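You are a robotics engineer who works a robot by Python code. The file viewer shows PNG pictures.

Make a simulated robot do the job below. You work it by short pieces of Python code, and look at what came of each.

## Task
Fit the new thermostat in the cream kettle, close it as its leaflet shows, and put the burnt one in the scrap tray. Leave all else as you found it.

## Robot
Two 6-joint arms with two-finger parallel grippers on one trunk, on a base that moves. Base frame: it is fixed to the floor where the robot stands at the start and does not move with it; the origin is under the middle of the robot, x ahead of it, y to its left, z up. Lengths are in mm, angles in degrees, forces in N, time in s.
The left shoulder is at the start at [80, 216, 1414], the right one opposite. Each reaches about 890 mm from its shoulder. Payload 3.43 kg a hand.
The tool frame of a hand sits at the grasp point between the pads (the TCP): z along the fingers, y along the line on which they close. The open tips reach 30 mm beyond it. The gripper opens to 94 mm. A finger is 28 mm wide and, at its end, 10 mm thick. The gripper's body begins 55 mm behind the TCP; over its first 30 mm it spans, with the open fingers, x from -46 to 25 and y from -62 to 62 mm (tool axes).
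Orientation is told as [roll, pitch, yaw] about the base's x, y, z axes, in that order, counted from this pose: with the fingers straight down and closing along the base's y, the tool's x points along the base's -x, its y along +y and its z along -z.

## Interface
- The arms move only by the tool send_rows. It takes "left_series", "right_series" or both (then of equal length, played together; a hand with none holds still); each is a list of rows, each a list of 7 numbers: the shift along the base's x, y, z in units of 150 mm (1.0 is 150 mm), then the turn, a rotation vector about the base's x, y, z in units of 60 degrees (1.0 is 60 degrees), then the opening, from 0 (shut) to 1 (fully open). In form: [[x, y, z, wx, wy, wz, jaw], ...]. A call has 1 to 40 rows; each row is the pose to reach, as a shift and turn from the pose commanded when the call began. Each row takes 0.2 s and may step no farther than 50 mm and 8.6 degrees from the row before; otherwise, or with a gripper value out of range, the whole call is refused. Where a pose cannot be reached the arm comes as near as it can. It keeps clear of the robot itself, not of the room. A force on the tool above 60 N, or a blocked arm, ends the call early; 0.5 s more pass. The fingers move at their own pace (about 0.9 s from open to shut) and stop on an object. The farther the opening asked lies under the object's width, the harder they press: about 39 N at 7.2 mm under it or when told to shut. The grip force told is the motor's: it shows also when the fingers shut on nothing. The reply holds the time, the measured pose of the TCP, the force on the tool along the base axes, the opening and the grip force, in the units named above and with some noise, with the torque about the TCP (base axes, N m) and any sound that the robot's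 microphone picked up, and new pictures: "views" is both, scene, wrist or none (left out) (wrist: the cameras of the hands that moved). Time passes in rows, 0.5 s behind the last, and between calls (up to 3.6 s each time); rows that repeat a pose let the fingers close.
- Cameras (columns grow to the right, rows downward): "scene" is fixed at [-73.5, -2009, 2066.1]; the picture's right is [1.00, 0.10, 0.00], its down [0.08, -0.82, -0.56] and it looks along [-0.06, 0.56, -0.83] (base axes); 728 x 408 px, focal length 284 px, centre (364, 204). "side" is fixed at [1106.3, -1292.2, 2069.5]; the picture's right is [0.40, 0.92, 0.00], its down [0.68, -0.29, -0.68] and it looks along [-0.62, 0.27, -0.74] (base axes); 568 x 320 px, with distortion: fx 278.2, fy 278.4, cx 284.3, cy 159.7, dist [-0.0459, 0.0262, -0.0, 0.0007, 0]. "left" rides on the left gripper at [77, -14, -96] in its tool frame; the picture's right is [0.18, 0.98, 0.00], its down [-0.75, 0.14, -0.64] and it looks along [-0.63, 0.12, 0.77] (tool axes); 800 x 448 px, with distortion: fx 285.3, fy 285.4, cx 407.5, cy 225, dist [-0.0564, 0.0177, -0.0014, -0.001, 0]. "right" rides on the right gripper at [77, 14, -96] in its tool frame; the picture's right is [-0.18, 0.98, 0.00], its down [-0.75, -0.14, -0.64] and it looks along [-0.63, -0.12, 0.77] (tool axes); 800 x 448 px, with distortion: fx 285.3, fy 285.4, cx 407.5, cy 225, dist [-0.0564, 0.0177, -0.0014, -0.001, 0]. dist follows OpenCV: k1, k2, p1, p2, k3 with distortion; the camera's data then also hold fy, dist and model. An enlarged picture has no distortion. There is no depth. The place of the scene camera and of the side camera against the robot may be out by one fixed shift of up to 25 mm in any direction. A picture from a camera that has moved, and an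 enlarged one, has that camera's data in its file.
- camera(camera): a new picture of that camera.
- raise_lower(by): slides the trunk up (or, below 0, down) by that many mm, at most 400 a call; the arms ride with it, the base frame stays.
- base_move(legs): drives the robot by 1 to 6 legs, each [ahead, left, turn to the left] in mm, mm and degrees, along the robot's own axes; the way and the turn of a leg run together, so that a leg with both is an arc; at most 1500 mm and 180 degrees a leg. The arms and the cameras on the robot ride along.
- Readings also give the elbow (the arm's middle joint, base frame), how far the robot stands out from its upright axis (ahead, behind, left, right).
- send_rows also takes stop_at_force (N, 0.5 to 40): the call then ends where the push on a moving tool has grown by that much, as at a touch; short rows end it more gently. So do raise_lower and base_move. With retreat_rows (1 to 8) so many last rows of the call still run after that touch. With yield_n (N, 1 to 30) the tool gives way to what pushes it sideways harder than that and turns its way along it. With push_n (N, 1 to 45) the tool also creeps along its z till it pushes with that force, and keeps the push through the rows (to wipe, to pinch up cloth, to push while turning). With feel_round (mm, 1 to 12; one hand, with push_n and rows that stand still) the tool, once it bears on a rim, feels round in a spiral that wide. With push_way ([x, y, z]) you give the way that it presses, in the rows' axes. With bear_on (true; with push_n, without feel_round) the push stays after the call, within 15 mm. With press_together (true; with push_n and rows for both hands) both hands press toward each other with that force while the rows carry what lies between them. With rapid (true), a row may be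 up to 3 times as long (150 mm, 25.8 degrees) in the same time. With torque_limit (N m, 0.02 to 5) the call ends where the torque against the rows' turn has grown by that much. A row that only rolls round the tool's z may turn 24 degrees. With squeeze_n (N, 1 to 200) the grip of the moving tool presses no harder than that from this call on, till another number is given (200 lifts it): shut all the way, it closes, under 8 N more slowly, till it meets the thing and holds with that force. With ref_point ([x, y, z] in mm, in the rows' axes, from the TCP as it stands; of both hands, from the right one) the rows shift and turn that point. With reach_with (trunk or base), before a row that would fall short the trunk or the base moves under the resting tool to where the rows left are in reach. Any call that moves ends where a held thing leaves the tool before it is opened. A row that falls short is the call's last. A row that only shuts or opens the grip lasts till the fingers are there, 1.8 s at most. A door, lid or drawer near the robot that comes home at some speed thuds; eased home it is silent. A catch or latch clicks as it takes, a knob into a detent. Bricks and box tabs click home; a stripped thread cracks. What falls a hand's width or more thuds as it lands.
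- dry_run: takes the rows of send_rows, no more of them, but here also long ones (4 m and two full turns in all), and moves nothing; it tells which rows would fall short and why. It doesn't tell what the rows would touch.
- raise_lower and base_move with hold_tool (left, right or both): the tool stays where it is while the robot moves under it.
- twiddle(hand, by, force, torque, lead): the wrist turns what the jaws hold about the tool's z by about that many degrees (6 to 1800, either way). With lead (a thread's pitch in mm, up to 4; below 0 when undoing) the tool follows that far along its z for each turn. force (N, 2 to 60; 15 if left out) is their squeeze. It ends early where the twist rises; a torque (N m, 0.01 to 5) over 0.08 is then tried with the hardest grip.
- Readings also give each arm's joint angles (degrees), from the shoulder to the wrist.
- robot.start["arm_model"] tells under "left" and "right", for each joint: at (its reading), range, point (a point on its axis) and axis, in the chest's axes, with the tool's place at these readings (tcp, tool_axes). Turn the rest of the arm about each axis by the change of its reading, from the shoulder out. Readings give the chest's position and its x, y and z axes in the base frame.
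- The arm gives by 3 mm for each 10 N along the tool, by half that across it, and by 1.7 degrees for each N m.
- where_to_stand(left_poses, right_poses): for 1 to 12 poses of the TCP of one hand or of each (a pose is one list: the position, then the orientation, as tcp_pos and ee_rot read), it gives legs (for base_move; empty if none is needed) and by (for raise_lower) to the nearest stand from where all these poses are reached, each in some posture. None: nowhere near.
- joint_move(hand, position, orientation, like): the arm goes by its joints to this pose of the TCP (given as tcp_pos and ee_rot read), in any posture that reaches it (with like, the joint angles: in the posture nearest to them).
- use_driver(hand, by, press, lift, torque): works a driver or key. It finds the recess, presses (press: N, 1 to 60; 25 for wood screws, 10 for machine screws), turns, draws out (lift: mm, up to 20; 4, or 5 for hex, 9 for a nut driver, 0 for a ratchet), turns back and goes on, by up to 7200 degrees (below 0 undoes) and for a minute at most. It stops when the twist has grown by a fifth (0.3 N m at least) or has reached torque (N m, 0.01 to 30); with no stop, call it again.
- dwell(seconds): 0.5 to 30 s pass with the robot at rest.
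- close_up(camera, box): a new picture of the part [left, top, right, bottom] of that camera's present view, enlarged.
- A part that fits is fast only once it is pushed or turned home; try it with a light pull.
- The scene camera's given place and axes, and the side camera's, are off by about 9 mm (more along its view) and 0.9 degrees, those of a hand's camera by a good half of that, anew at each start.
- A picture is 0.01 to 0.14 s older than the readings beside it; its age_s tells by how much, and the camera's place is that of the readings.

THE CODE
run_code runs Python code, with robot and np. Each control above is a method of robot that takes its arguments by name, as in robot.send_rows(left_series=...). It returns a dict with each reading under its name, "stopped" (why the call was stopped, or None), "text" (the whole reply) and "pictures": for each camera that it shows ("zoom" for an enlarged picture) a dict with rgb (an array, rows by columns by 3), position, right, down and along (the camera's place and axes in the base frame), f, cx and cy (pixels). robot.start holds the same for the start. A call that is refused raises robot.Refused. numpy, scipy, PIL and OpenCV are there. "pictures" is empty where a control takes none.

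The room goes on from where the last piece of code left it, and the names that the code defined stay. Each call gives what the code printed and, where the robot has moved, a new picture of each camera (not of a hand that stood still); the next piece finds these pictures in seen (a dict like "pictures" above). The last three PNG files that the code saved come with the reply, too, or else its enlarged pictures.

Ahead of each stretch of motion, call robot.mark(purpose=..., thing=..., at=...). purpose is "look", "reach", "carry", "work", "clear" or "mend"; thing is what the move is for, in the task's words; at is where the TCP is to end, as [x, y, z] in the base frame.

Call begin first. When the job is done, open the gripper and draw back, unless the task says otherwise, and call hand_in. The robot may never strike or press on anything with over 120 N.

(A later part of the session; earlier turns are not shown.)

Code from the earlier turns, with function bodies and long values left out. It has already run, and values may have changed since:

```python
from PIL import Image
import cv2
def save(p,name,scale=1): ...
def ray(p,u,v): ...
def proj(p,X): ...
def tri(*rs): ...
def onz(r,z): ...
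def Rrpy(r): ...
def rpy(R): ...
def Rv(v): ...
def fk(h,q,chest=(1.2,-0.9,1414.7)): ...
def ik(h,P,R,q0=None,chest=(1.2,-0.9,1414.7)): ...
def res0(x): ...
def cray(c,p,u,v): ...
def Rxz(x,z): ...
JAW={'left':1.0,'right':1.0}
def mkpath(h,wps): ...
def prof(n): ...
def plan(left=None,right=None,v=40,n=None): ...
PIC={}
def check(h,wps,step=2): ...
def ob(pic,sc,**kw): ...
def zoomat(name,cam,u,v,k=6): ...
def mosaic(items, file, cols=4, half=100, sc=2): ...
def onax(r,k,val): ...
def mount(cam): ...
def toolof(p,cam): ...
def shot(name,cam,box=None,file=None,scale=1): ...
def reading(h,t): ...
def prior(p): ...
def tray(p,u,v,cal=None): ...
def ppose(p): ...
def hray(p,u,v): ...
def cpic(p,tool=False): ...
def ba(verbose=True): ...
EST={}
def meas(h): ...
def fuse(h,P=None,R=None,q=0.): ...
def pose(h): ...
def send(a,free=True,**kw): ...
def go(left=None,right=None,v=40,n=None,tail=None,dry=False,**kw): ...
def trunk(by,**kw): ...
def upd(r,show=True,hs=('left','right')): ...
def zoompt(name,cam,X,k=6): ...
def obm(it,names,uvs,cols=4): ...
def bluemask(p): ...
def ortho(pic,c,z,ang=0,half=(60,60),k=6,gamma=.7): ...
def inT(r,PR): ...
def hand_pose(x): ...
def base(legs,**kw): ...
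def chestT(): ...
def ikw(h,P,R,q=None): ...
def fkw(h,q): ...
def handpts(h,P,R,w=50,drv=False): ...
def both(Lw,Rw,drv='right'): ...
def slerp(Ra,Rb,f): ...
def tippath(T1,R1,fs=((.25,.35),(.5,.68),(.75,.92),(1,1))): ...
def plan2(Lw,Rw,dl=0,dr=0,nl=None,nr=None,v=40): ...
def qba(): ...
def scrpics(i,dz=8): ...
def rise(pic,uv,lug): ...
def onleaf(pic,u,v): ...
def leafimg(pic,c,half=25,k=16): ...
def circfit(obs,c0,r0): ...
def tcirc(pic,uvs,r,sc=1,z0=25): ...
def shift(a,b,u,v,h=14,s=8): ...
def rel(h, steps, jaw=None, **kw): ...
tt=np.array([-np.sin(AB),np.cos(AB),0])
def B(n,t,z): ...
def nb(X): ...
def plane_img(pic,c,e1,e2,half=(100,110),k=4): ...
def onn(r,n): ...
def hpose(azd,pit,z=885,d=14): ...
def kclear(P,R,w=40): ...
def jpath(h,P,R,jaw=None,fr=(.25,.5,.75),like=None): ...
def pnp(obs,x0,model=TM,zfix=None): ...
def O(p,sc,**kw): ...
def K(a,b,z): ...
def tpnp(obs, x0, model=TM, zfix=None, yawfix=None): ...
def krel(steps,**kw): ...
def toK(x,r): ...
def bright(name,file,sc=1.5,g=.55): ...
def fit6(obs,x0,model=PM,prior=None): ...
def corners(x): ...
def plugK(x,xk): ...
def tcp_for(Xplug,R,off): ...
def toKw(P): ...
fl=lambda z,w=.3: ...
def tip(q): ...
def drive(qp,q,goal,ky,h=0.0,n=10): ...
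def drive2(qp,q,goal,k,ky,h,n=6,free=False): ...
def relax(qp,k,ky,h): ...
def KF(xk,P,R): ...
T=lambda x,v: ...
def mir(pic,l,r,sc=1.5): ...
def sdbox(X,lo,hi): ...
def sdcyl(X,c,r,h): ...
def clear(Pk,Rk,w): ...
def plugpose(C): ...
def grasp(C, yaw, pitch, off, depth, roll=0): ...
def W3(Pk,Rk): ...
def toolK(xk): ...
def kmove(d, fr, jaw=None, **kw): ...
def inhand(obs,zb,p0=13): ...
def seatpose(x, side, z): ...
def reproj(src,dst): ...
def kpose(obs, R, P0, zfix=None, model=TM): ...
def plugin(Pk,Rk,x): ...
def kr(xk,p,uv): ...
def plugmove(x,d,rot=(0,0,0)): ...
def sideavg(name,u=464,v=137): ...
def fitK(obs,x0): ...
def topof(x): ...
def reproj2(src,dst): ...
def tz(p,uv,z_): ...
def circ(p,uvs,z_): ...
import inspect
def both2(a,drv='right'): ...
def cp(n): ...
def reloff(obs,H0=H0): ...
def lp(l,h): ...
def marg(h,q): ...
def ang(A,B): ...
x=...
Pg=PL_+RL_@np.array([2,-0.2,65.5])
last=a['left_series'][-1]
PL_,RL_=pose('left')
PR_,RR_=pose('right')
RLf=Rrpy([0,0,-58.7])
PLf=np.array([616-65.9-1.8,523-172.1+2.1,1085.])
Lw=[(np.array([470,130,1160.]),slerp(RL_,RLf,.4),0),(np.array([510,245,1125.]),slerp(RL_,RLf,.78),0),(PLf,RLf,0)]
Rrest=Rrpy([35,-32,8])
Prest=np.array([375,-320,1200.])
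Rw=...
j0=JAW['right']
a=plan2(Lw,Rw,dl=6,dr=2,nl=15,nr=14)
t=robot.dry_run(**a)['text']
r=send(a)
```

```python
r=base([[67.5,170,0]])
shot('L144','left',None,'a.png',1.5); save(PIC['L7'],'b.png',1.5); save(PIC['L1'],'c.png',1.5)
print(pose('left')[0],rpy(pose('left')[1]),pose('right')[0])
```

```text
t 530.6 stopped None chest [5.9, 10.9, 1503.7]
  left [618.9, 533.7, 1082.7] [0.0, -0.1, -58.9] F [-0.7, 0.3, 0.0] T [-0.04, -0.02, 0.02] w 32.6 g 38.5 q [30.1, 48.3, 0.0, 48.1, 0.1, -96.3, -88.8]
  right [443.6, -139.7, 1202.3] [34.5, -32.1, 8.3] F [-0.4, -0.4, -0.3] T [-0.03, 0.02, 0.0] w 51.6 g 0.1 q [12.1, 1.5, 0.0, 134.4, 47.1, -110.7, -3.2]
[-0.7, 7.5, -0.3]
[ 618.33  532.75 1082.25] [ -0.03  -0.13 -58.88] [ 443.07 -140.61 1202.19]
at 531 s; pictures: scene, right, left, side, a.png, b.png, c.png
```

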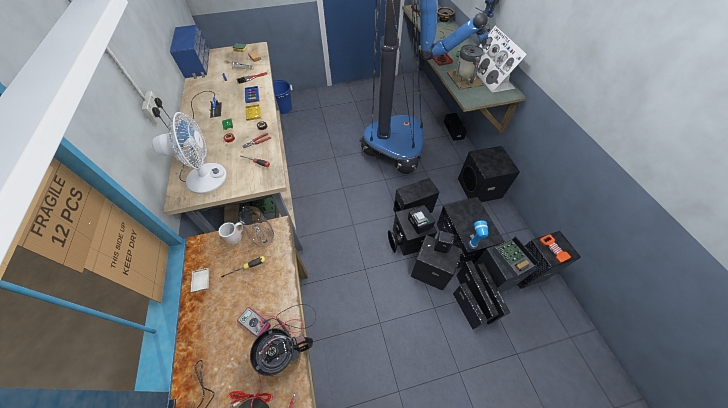

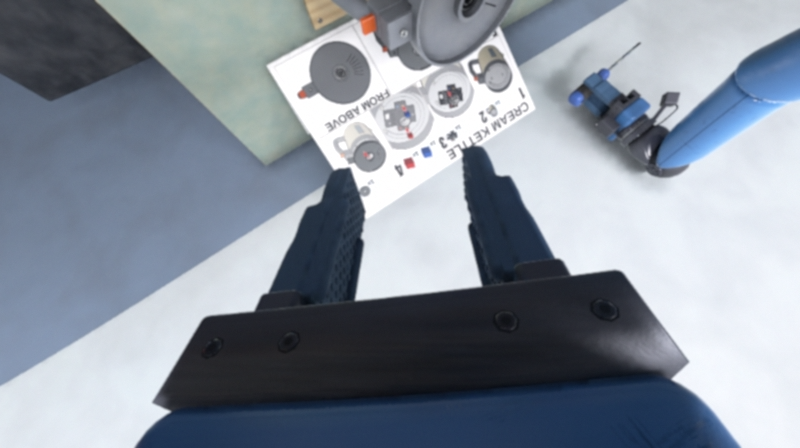

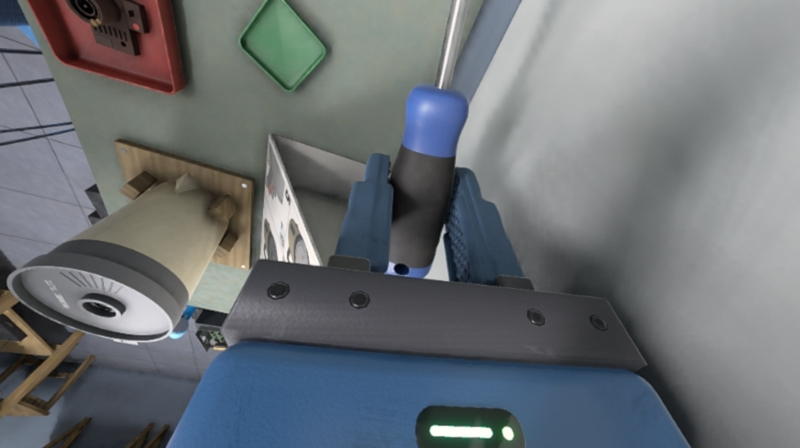

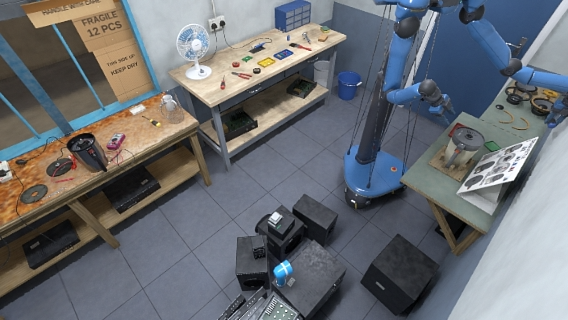

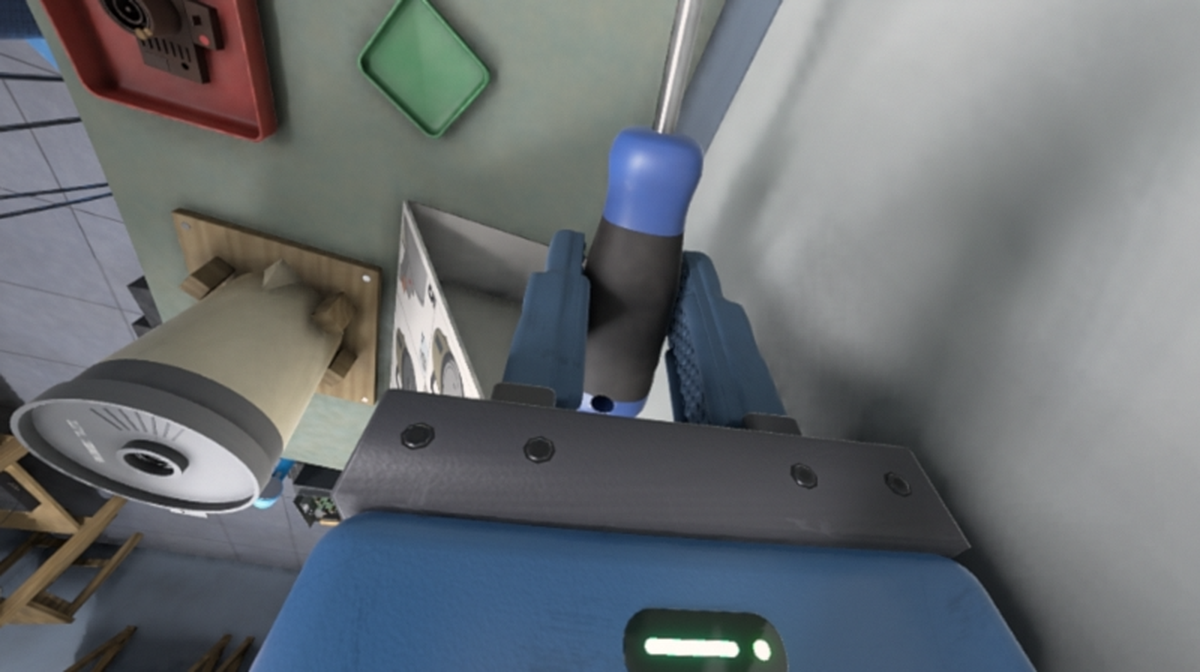

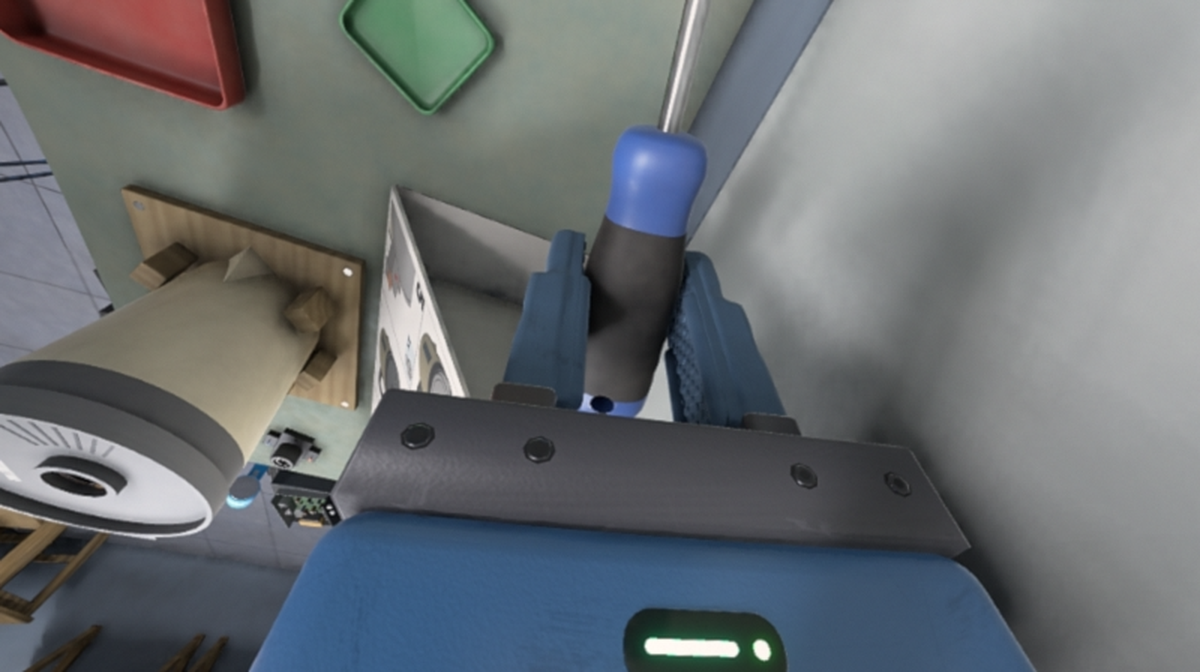

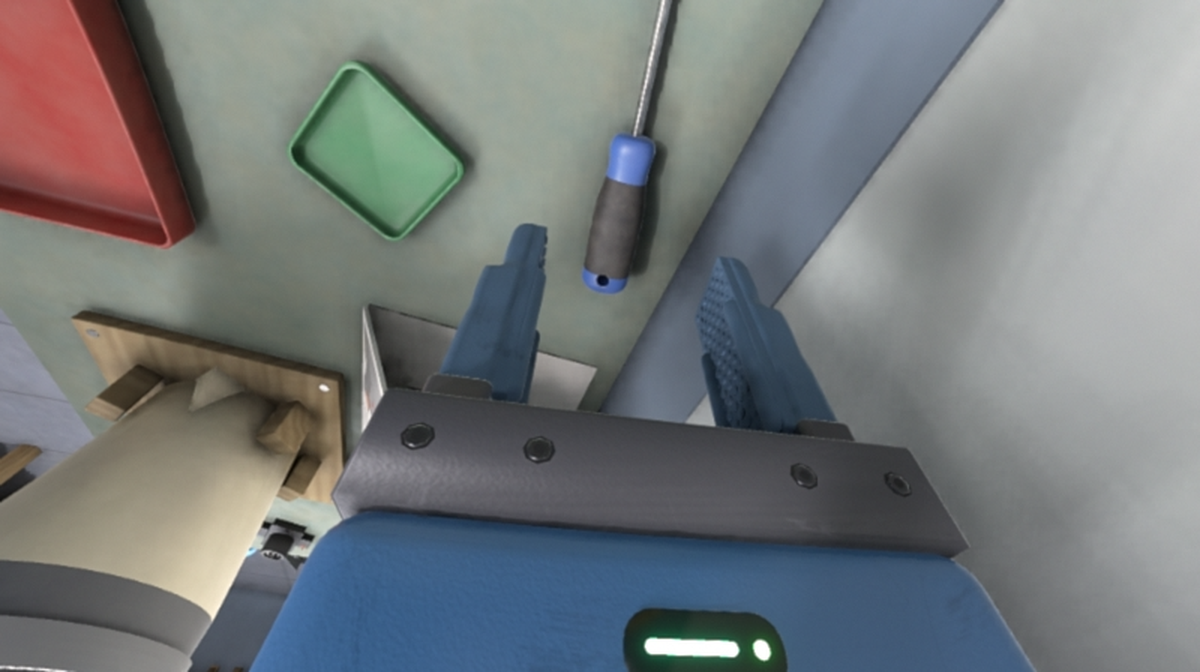

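```python
def oz(n,uv,z):
    o,d=hray(n,uv[0]/1.5,uv[1]/1.5) if len(inspect.signature(hray).parameters)>=3 else hray(n,np.array(uv)/1.5)
    return o+d*(z-o[2])/d[2]
for n,pts in (('L1',[(393,240),(465,170),(288,152),(370,305),(690,240),(820,3)]),('L7',[(427,115),(495,42),(339,20),(394,186),(690,130),(752,3)]),('L144',[(435,138),(491,76),(358,62),(406,201),(688,125),(725,3)])):
    print(n,[oz(n,p,z).round(1) for p,z in zip(pts,(788,788,788,780))],[nb(oz(n,p,780))[:2].round(1) for p in pts[4:]])
```

```text
L1 [array([512.5, 408. , 788. ]), array([526.1, 482.2, 788. ]), array([439.1, 421.6, 788. ]), array([521.6, 336. , 780. ])] [array([816. , 269.3]), array([816.6, 414. ])]
L7 [array([513.7, 408.6, 788. ]), array([525.1, 484. , 788. ]), array([439.2, 421.6, 788. ]), array([519.5, 333.9, 780. ])] [array([818.6, 268.5]), array([817.3, 358. ])]
L144 [array([514.1, 410.3, 788. ]), array([525.7, 484. , 788. ]), array([439.5, 422.5, 788. ]), array([519.3, 334. , 780. ])] [array([830.9, 290.1]), array([817.1, 378.5])]
at 531 s; pictures: none, as the robot has not moved
```

```python
A=[];b=[]
for n,pts in (('L1',[(1002,3),(780,303)]),('L143',[(1027,3),(812,290)]),('L144',[(783,3),(705,148)]),('L7',[(832,3),(700,222)])):
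    for p in pts:
        o,d=hray(n,p[0]/1.5,p[1]/1.5); o2=nb(o); d2=nb(o+d)-o2; nn=np.array([d2[2],-d2[0]]); 
        e=np.array([np.cos(np.radians(20.65)),np.sin(np.radians(20.65)),0]); nn=np.array([d[2],-d@e]); nn/=np.linalg.norm(nn); A.append(nn); b.append(nn@[o@e,o[2]])
x=np.linalg.lstsq(np.array(A),np.array(b),rcond=None)[0]; print(x,np.array(A)@x-b)
print(nb(pose('left')[0]), nb(np.array([616,523,810.])))
zoomat('R144z','right',640,110,4); bright('R144z','a.png')
```

```text
Traceback (most recent call last):
  File "code200", line 4, in <module>
    o,d=hray(n,p[0]/1.5,p[1]/1.5); o2=nb(o); d2=nb(o+d)-o2; nn=np.array([d2[2],-d2[0]]);
                                      ~~^^^
  File "code54", line 4, in nb
    def nb(X): return np.array([X@nn,X@tt,X[2]])
                                ~^~~
ValueError: matmul: Input operand 1 has a mismatch in its core dimension 0, with gufunc signature (n?,k),(k,m?)->(n?,m?) (size 2 is different from 3)
at 531 s; pictures: none, as the robot has not moved
```

```python
nn=np.array([tt[1],-tt[0],0.]); print(nn)
A=[];b=[]
for n,pts in (('L1',[(1002,3),(780,303)]),('L143',[(1027,3),(812,290)]),('L144',[(783,3),(705,148)]),('L7',[(832,3),(700,222)])):
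    for p in pts:
        o,d=hray(n,p[0]/1.5,p[1]/1.5); m_=np.array([d[2],-d@nn]); m_/=np.linalg.norm(m_); A.append(m_); b.append(m_@[o@nn,o[2]])
x=np.linalg.lstsq(np.array(A),np.array(b),rcond=None)[0]; print(x,np.array(A)@x-b)
print(nb(pose('left')[0]), nb(np.array([616,523,810.])), nb(pose('right')[0]))
zoomat('R144z','right',640,110,4); bright('R144z','a.png')
```

```text
[0.94 0.35 0.  ]
[816.5  908.53] [-1.48 -0.43 -2.22  3.69  1.44 -1.2   0.66 -0.45]
[ 766.48  280.46 1082.25] [760.86 272.16 810.  ] [ 365.02 -287.83 1202.19]
at 531 s; pictures: a.png
```

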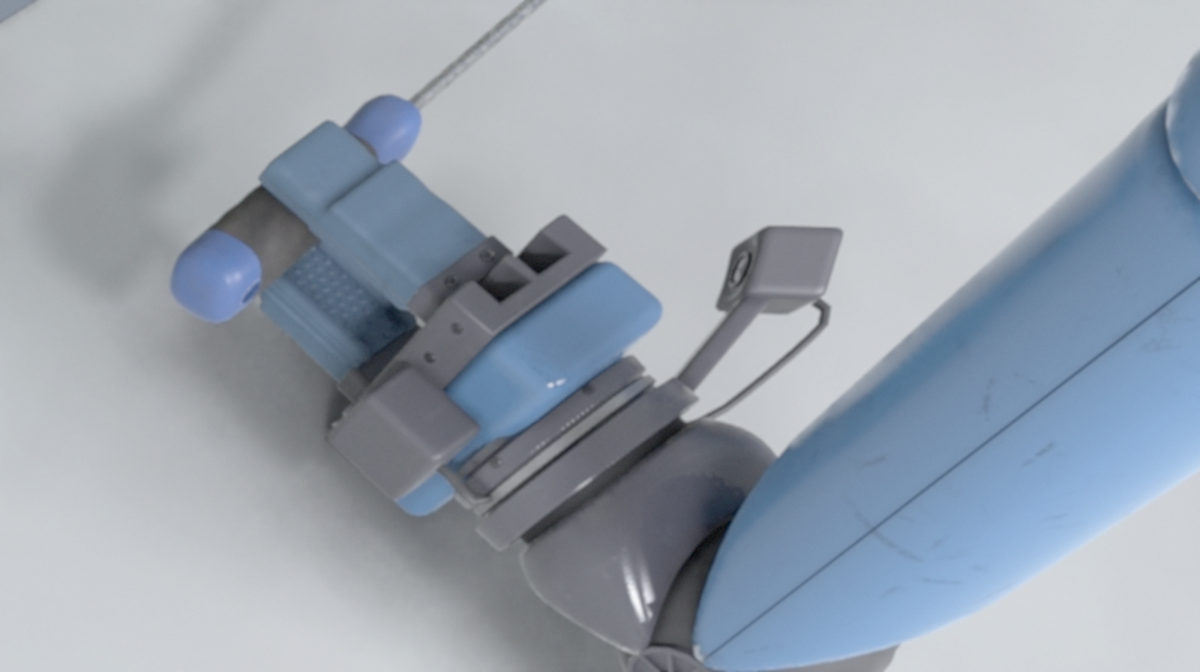

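```python
p=shot('_tmp','left'); print(p['P'],nb(p['P']))
EST['left'][0]=p['P'].copy()
P,R=pose('left'); Pt=B(751,273,1020)
a=plan(left=[(P+np.r_[(Pt-P)[:2]*.7,-22],R,0),(Pt,R,0)],n=6)
t=robot.dry_run(**a)['text']; assert t.startswith('every'),t
r=send(a)
assert not r['stopped']
r=trunk(-(r['left_tcp_pos'][2]-824))
print(nb(pose('left')[0]))
shot('L145','left',None,'a.png',1.5)
```

```text
[ 617.76  531.8  1081.79] [ 765.62  279.77 1081.79]
t 532.6 stopped None chest [3.9, 7.9, 1503.5]
  left [605.1, 517.8, 1024.1] [0.1, 0.0, -58.9] F [0.6, -0.1, -0.5] T [-0.02, 0.0, -0.03] w 32.6 g 38.7 q [29.7, 44.9, 0.0, 43.9, 0.1, -88.6, -88.4]
  est left [ 605.72  518.79 1022.03] [  0.08  -0.02 -58.91] meas [ 605.16  517.66 1023.55]
t 535.6 stopped None chest [4.1, 8.3, 1303.1]
  left [604.7, 518.2, 824.8] [0.1, -0.1, -58.9] F [0.5, 0.1, 0.4] T [-0.04, -0.01, 0.0] w 32.6 g 38.6 q [29.7, 44.9, 0.0, 43.9, 0.1, -88.7, -88.5]
  right [442.5, -143.4, 1003.1] [34.7, -32.1, 8.2] F [0.3, 0.0, -0.2] T [0.01, 0.0, 0.0] w 51.6 g 0.0 q [12.2, 1.6, 0.0, 134.4, 47.2, -110.8, -3.1]
[749.22 271.48 824.56]
at 536 s; pictures: scene, right, left, side, a.png
```

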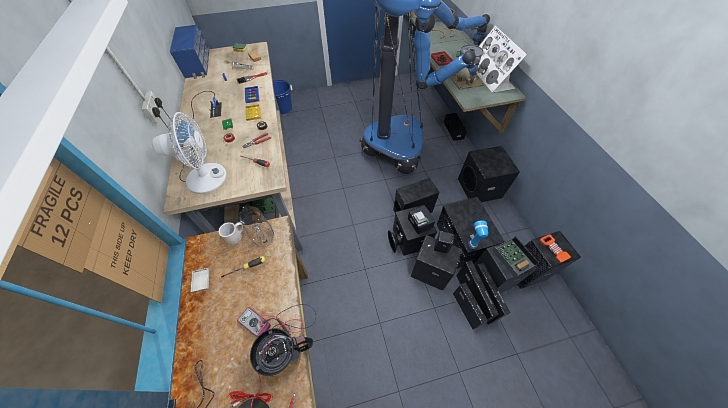

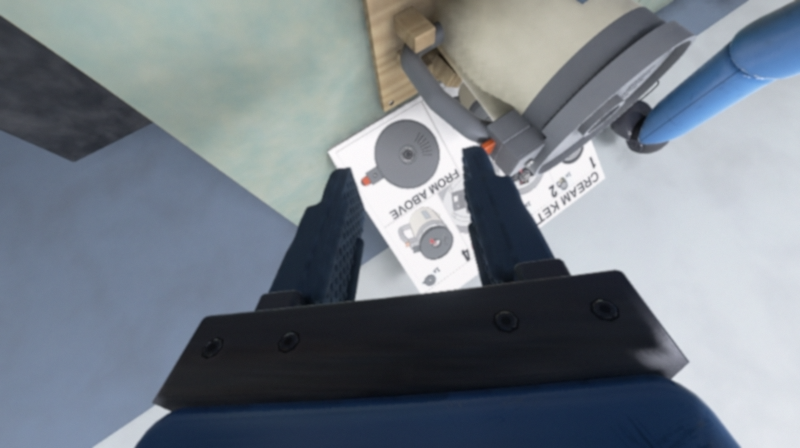

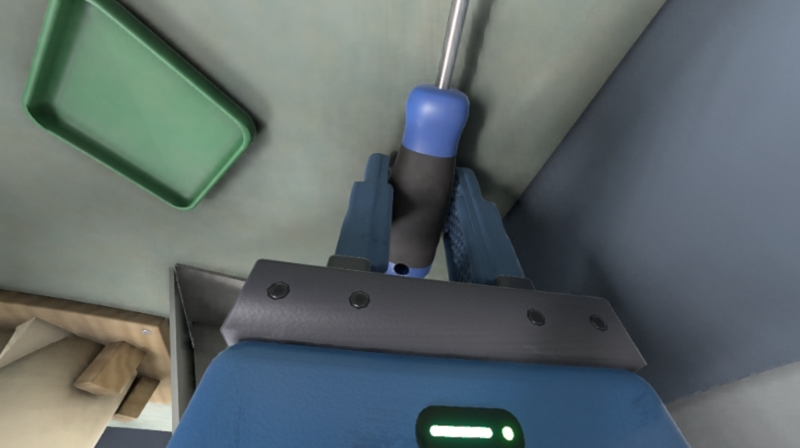

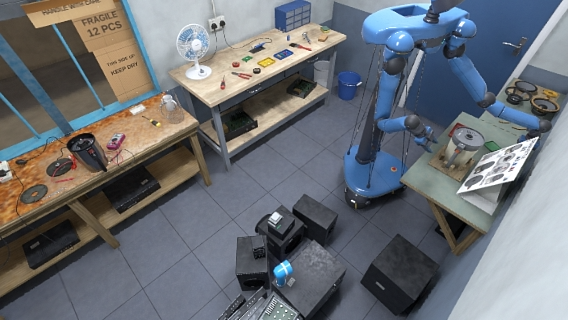

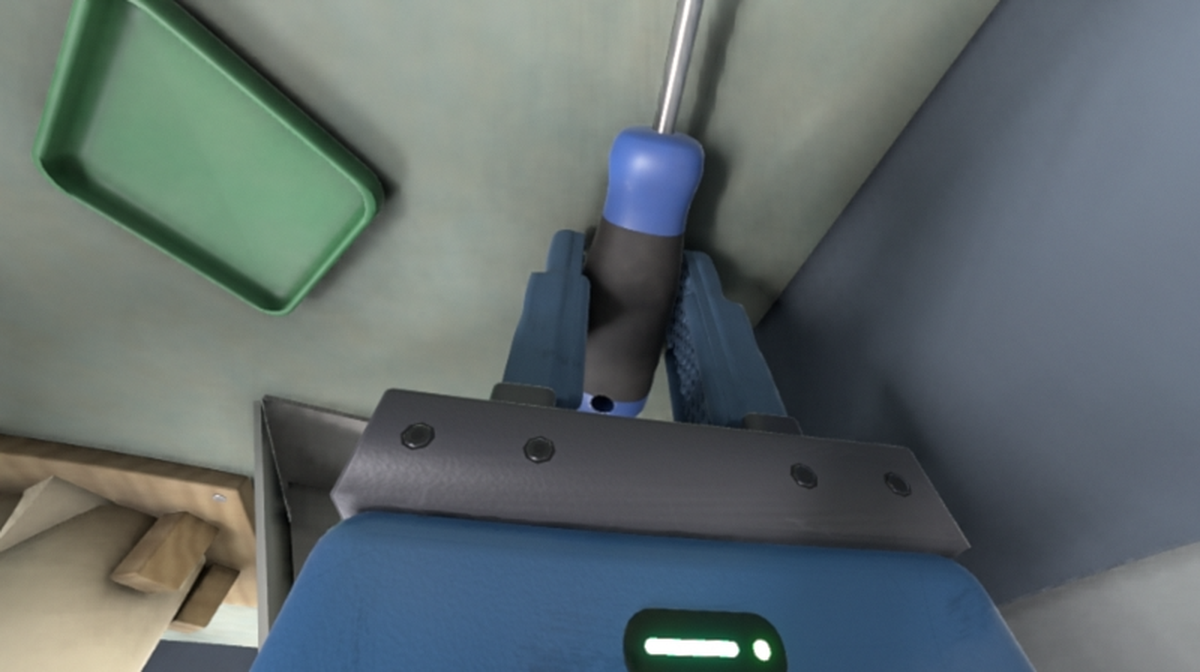

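```python
r=rel('left',[(1,.4,-4),(2,.8,-8),(2.5,1,-11),(2.5,1,-12.5),(2.5,1,-13.7),(2.5,1,-14.7),(2.5,1,-15.5),(2.5,1,-16.2)],free=False,stop_at_force=3)
z=r['left_tcp_pos'][2]
if z<813:
    robot.mark(purpose='clear',thing='screwdriver',at=[520,470,950])
    r=rel('left',[(0,0,0,.42),(0,0,0,.5),(0,0,.5,.55)],free=False)
shot('L146','left',None,'a.png',1.5)
```

```text
t 537.7 stopped stopped in row 8 (left hand): the force on the tool changed by as much as was asked; the commanded pose now lies on the row's line, as far along as the tool got chest [4.1, 8.1, 1303.0]
  left [607.6, 519.2, 811.4] [0.1, 0.2, -58.9] F [0.0, -0.4, 0.3] T [0.03, 0.03, 0.05] w 32.6 g 39.5 q [29.7, 46.6, 0.0, 38.4, -0.1, -84.8, -88.4]
  * stopped in row 8 (left hand): the force on the tool changed by as much as was asked; the commanded pose now lies on the row's line, as far along as the tool got
  est left [607.24 519.35 810.44] [  0.1    0.19 -58.89] meas [607.24 519.35 810.44]
t 539.1 stopped None chest [4.3, 8.3, 1303.0]
  left [608.0, 519.6, 810.4] [0.1, 0.2, -58.9] F [-0.3, 0.4, -0.1] T [0.0, -0.01, 0.02] w 51.5 g 0.1 q [29.7, 46.8, 0.0, 38.0, -0.1, -84.7, -88.4]
  est left [607.24 519.35 810.94] [  0.1    0.19 -58.89] meas [608.77 519.19 810.65]
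at 539 s; pictures: scene, left, side, a.png
```

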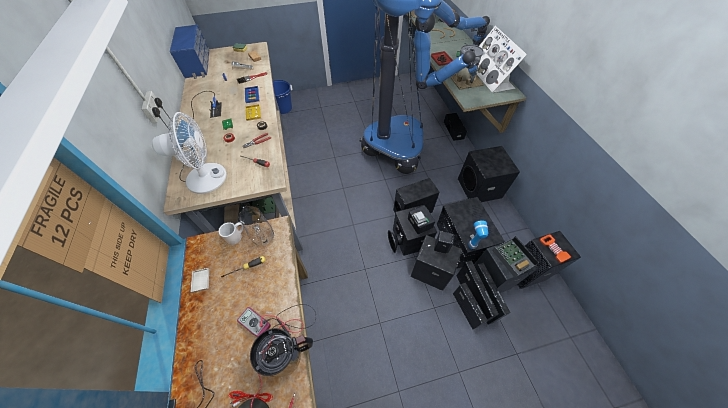

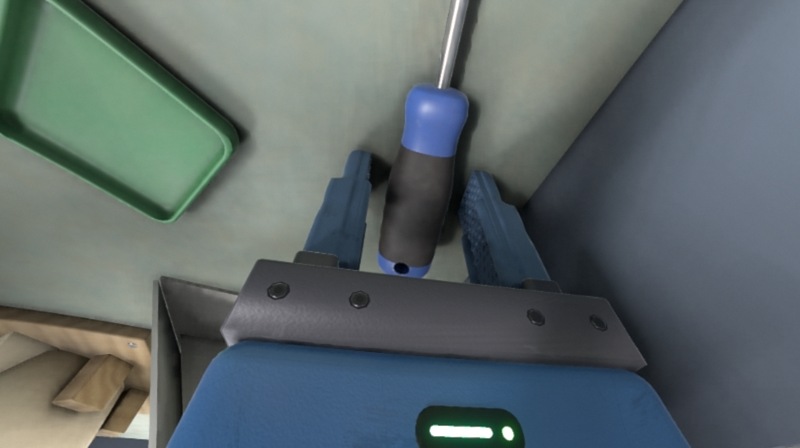

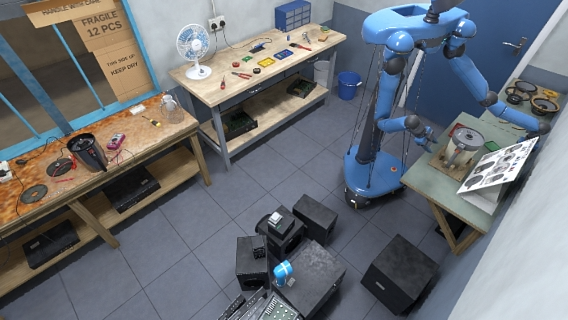

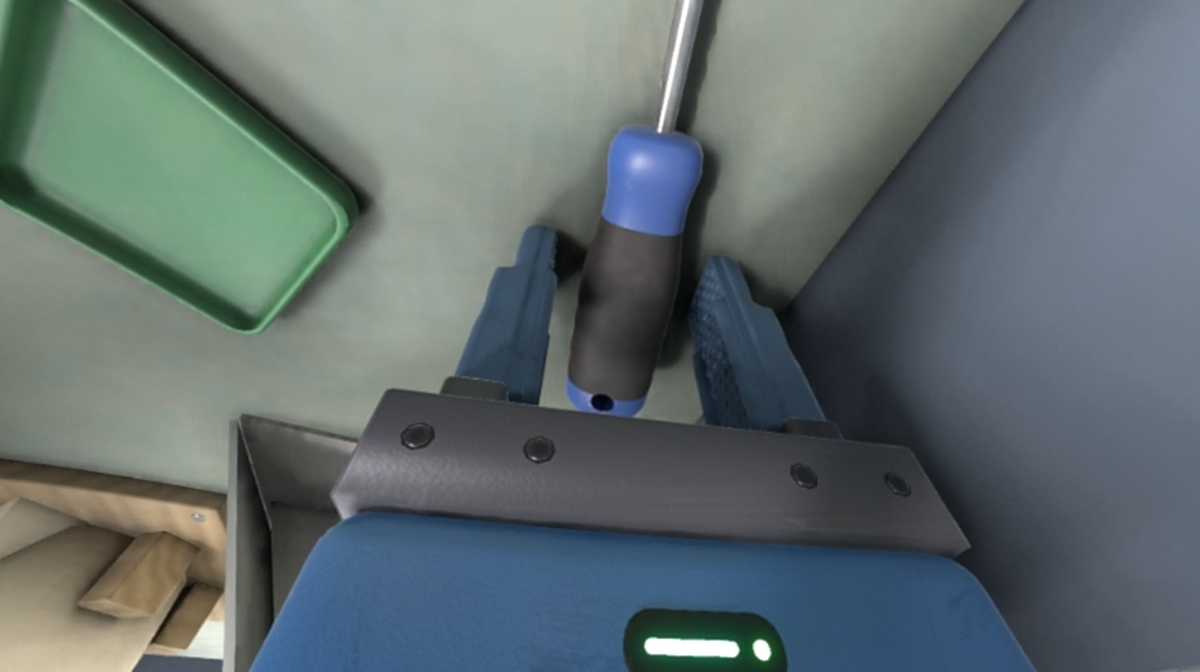

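```python
P,R=pose('left')
a=plan(left=[(P+[0,0,22],R,.55),(P+[-2,-1,50],R,.55),(P+[-35,-18,105],R,.62),(np.array([520,470,950.]),R,.7)],n=9)
t=robot.dry_run(**a)['text']; assert t.startswith('every'),t
r=send(a)
shot('L147','left',None,'a.png',1.5)
shot('S147','side',[385,75,568,225],'b.png',2)
zoompt('R147','right',np.array([495,60,975.]),3); bright('R147','c.png')
```

```text
Traceback (most recent call last):
  File "code204", line 3, in <module>
    t=robot.dry_run(**a)['text']; assert t.startswith('every'),t
                                         ~~~~~~~~~~~~^^^^^^^^^
AssertionError: left hand would fall short: row 7, 8, 9 (row 7: joint 5 at its end (1 is at the shoulder); short by 23.0 mm and 0.0 degrees; the last pose is in reach with the trunk moved by 100.0 mm; with reach_with the robot looks for a place from which the rows are in reach)
at 539 s; pictures: scene, side
```

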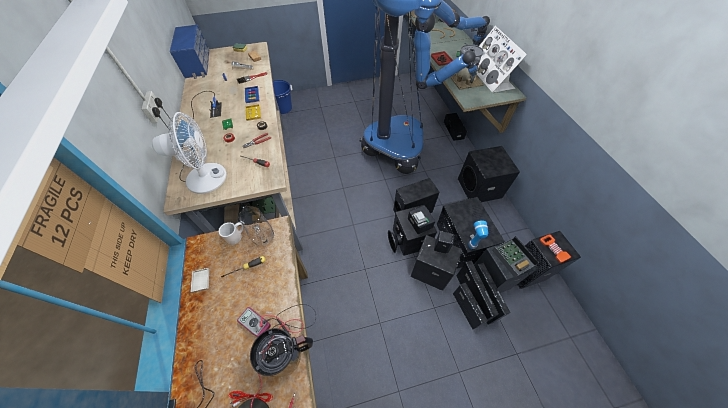

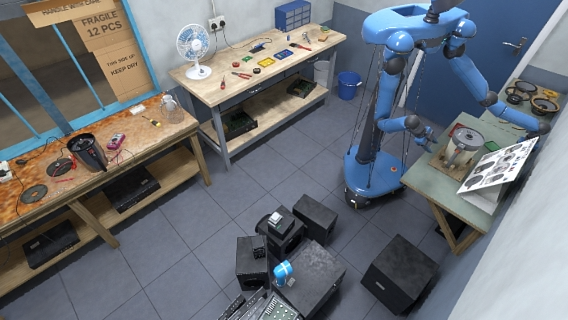

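```python
robot.mark(purpose='clear',thing='screwdriver',at=[555,492,992])
a=plan(left=[(P+[0,0,20],R,.55),(P+[-2,-1,44],R,.55),(P+[-22,-11,64],R,.62),(np.array([555,492,881.]),R,.7)],n=7)
t=robot.dry_run(**a)['text']; assert t.startswith('every'),t
r=send(a); assert not r['stopped']
r=trunk(111)
shot('L147','left',None,'a.png',1.5)
shot('S147','side',[385,75,568,225],'b.png',2)
zoompt('R147','right',np.array([495,60,975.]),3); bright('R147','c.png')
```

```text
t 541.0 stopped None chest [4.3, 8.3, 1303.0]
  left [556.9, 493.5, 880.7] [0.1, -0.1, -58.9] F [-0.9, 0.2, 0.2] T [0.01, -0.01, 0.0] w 64.6 g 0.1 q [29.9, 33.3, 0.0, 74.9, 0.1, -108.1, -88.6]
  est left [556.13 492.81 880.33] [  0.09   0.04 -58.92] meas [556.81 493.31 879.92]
t 542.9 stopped None chest [3.5, 6.7, 1414.7]
  left [556.1, 492.3, 992.1] [0.1, -0.1, -58.9] F [0.6, 0.0, 0.1] T [-0.01, 0.0, 0.02] w 64.6 g 0.0 q [29.9, 33.2, 0.0, 75.0, 0.1, -108.1, -88.6]
  right [443.3, -143.2, 1113.1] [34.6, -32.1, 8.2] F [-0.3, -0.2, 0.7] T [0.0, 0.01, -0.02] w 51.6 g 0.0 q [12.1, 1.5, 0.0, 134.2, 47.1, -110.6, -3.3]
at 543 s; pictures: scene, right, left, side, a.png, b.png, c.png
```

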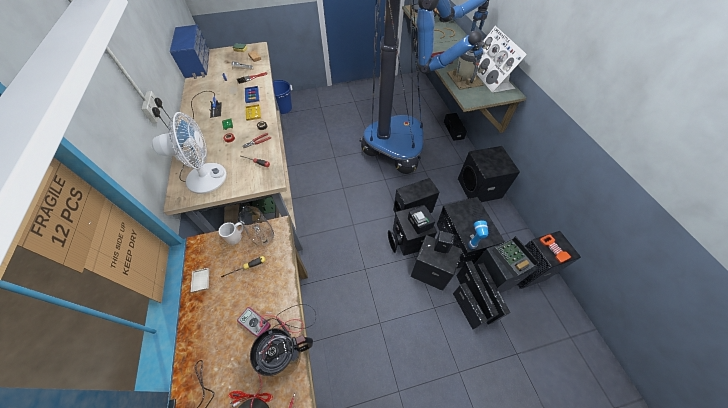

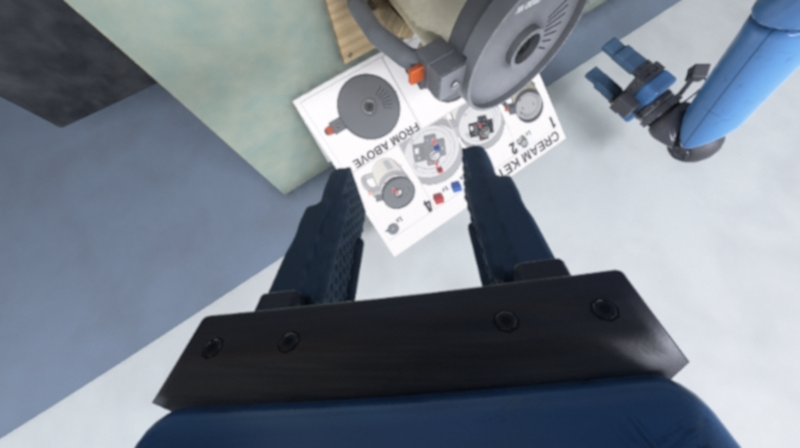

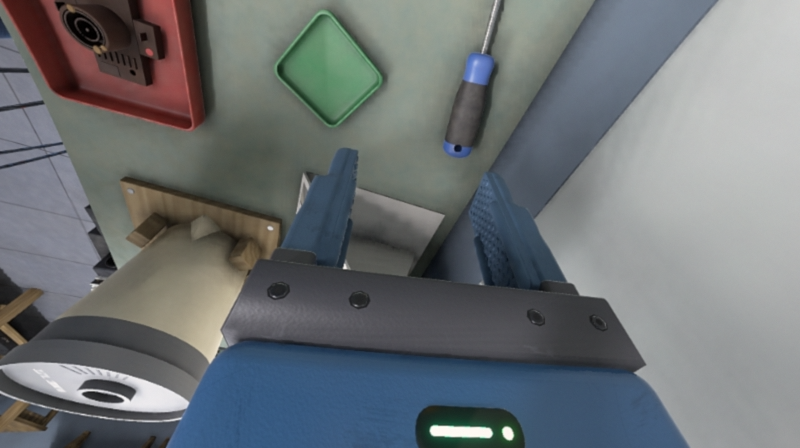

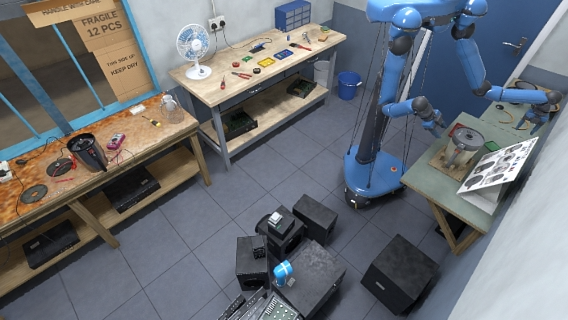

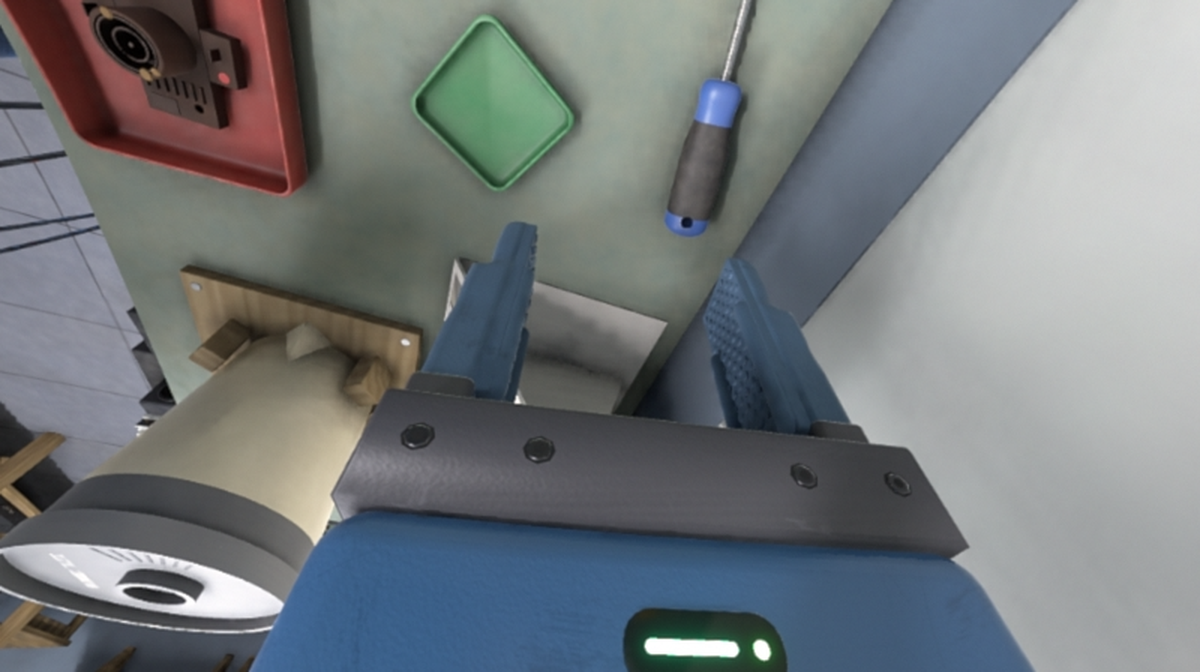

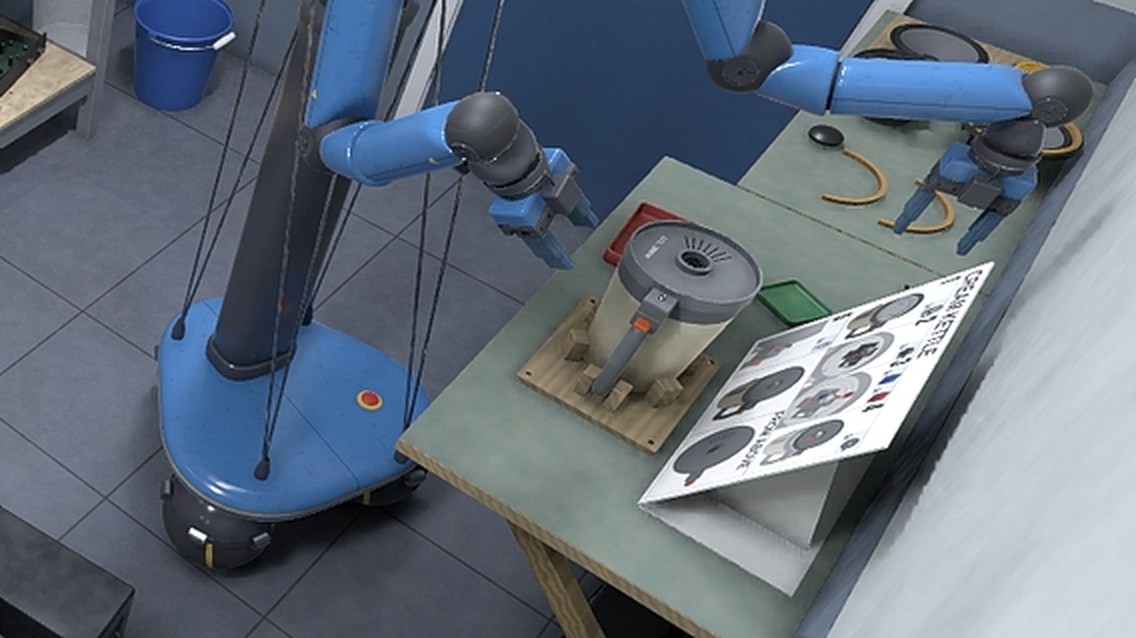

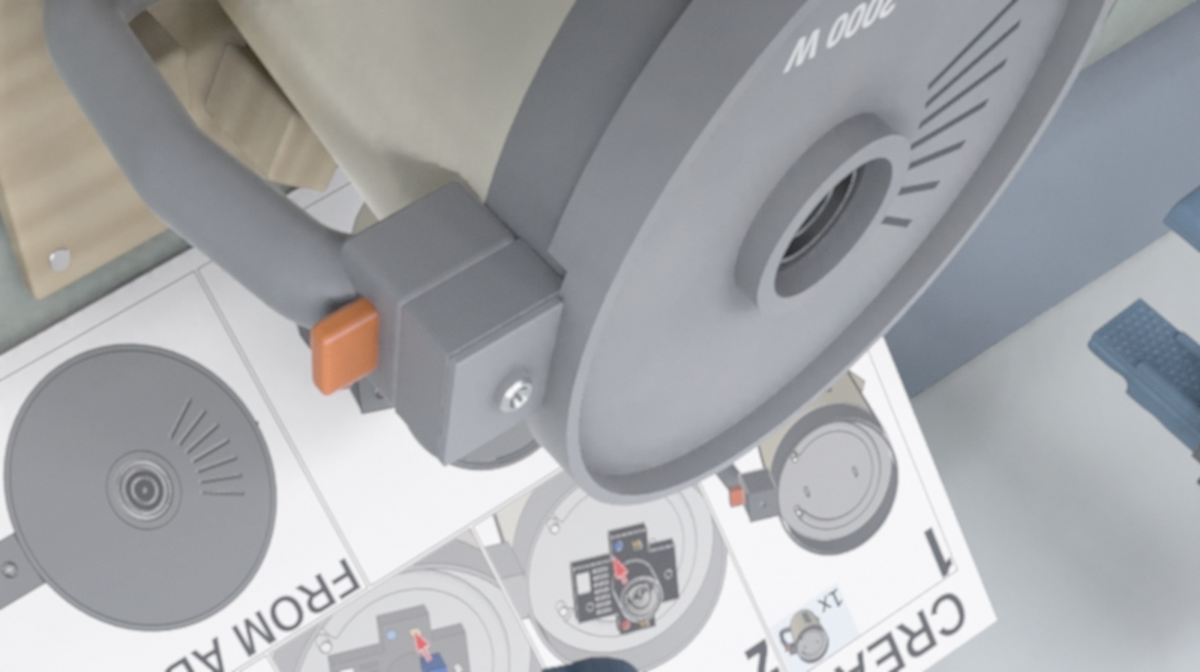

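```python
f0,e0=oz('L1',(636,138),791),oz('L1',(603,288),797); f1,e1=oz('L147',(726,84),791),oz('L147',(685,232),797)
print(f0,e0,f1,e1,np.linalg.norm((f0+e0-f1-e1)/2), np.degrees(np.arctan2(*(f0-e0)[1::-1])),np.degrees(np.arctan2(*(f1-e1)[1::-1])))
s0=robot.start['pictures']['side']['rgb']; s1=robot.camera(camera='side')['pictures']['side']['rgb']
Image.fromarray(np.hstack([cv2.resize(s[50:280,330:568],None,fx=3,fy=3,interpolation=cv2.INTER_CUBIC) for s in (s0,s1)])).save('a.png')
```

```text
[591.09 565.24 791.  ] [641.96 477.66 797.  ] [583.51 563.25 791.  ] [636.56 478.94 797.  ] 6.49884444808323 120.15268988619681 122.17893898937896
at 543 s; pictures: a.png
```

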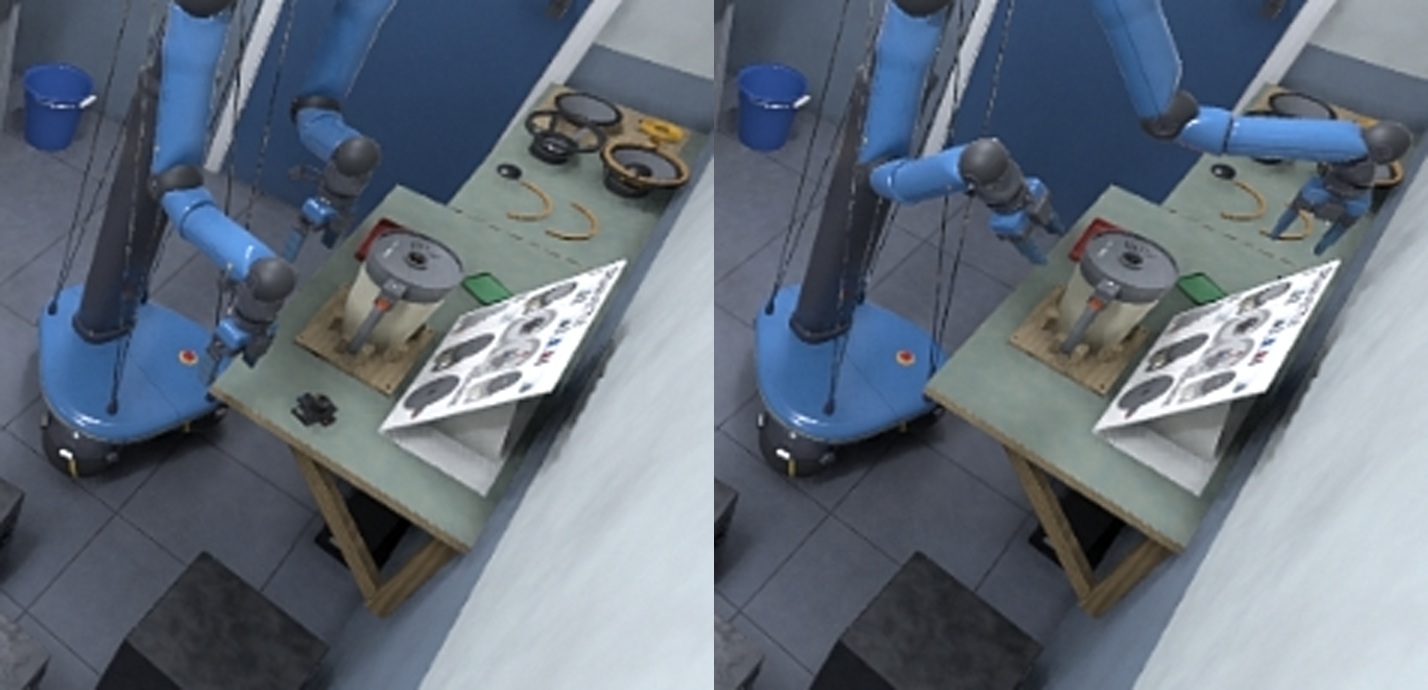

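Request:
hand_in()

```text
Handed in.
```

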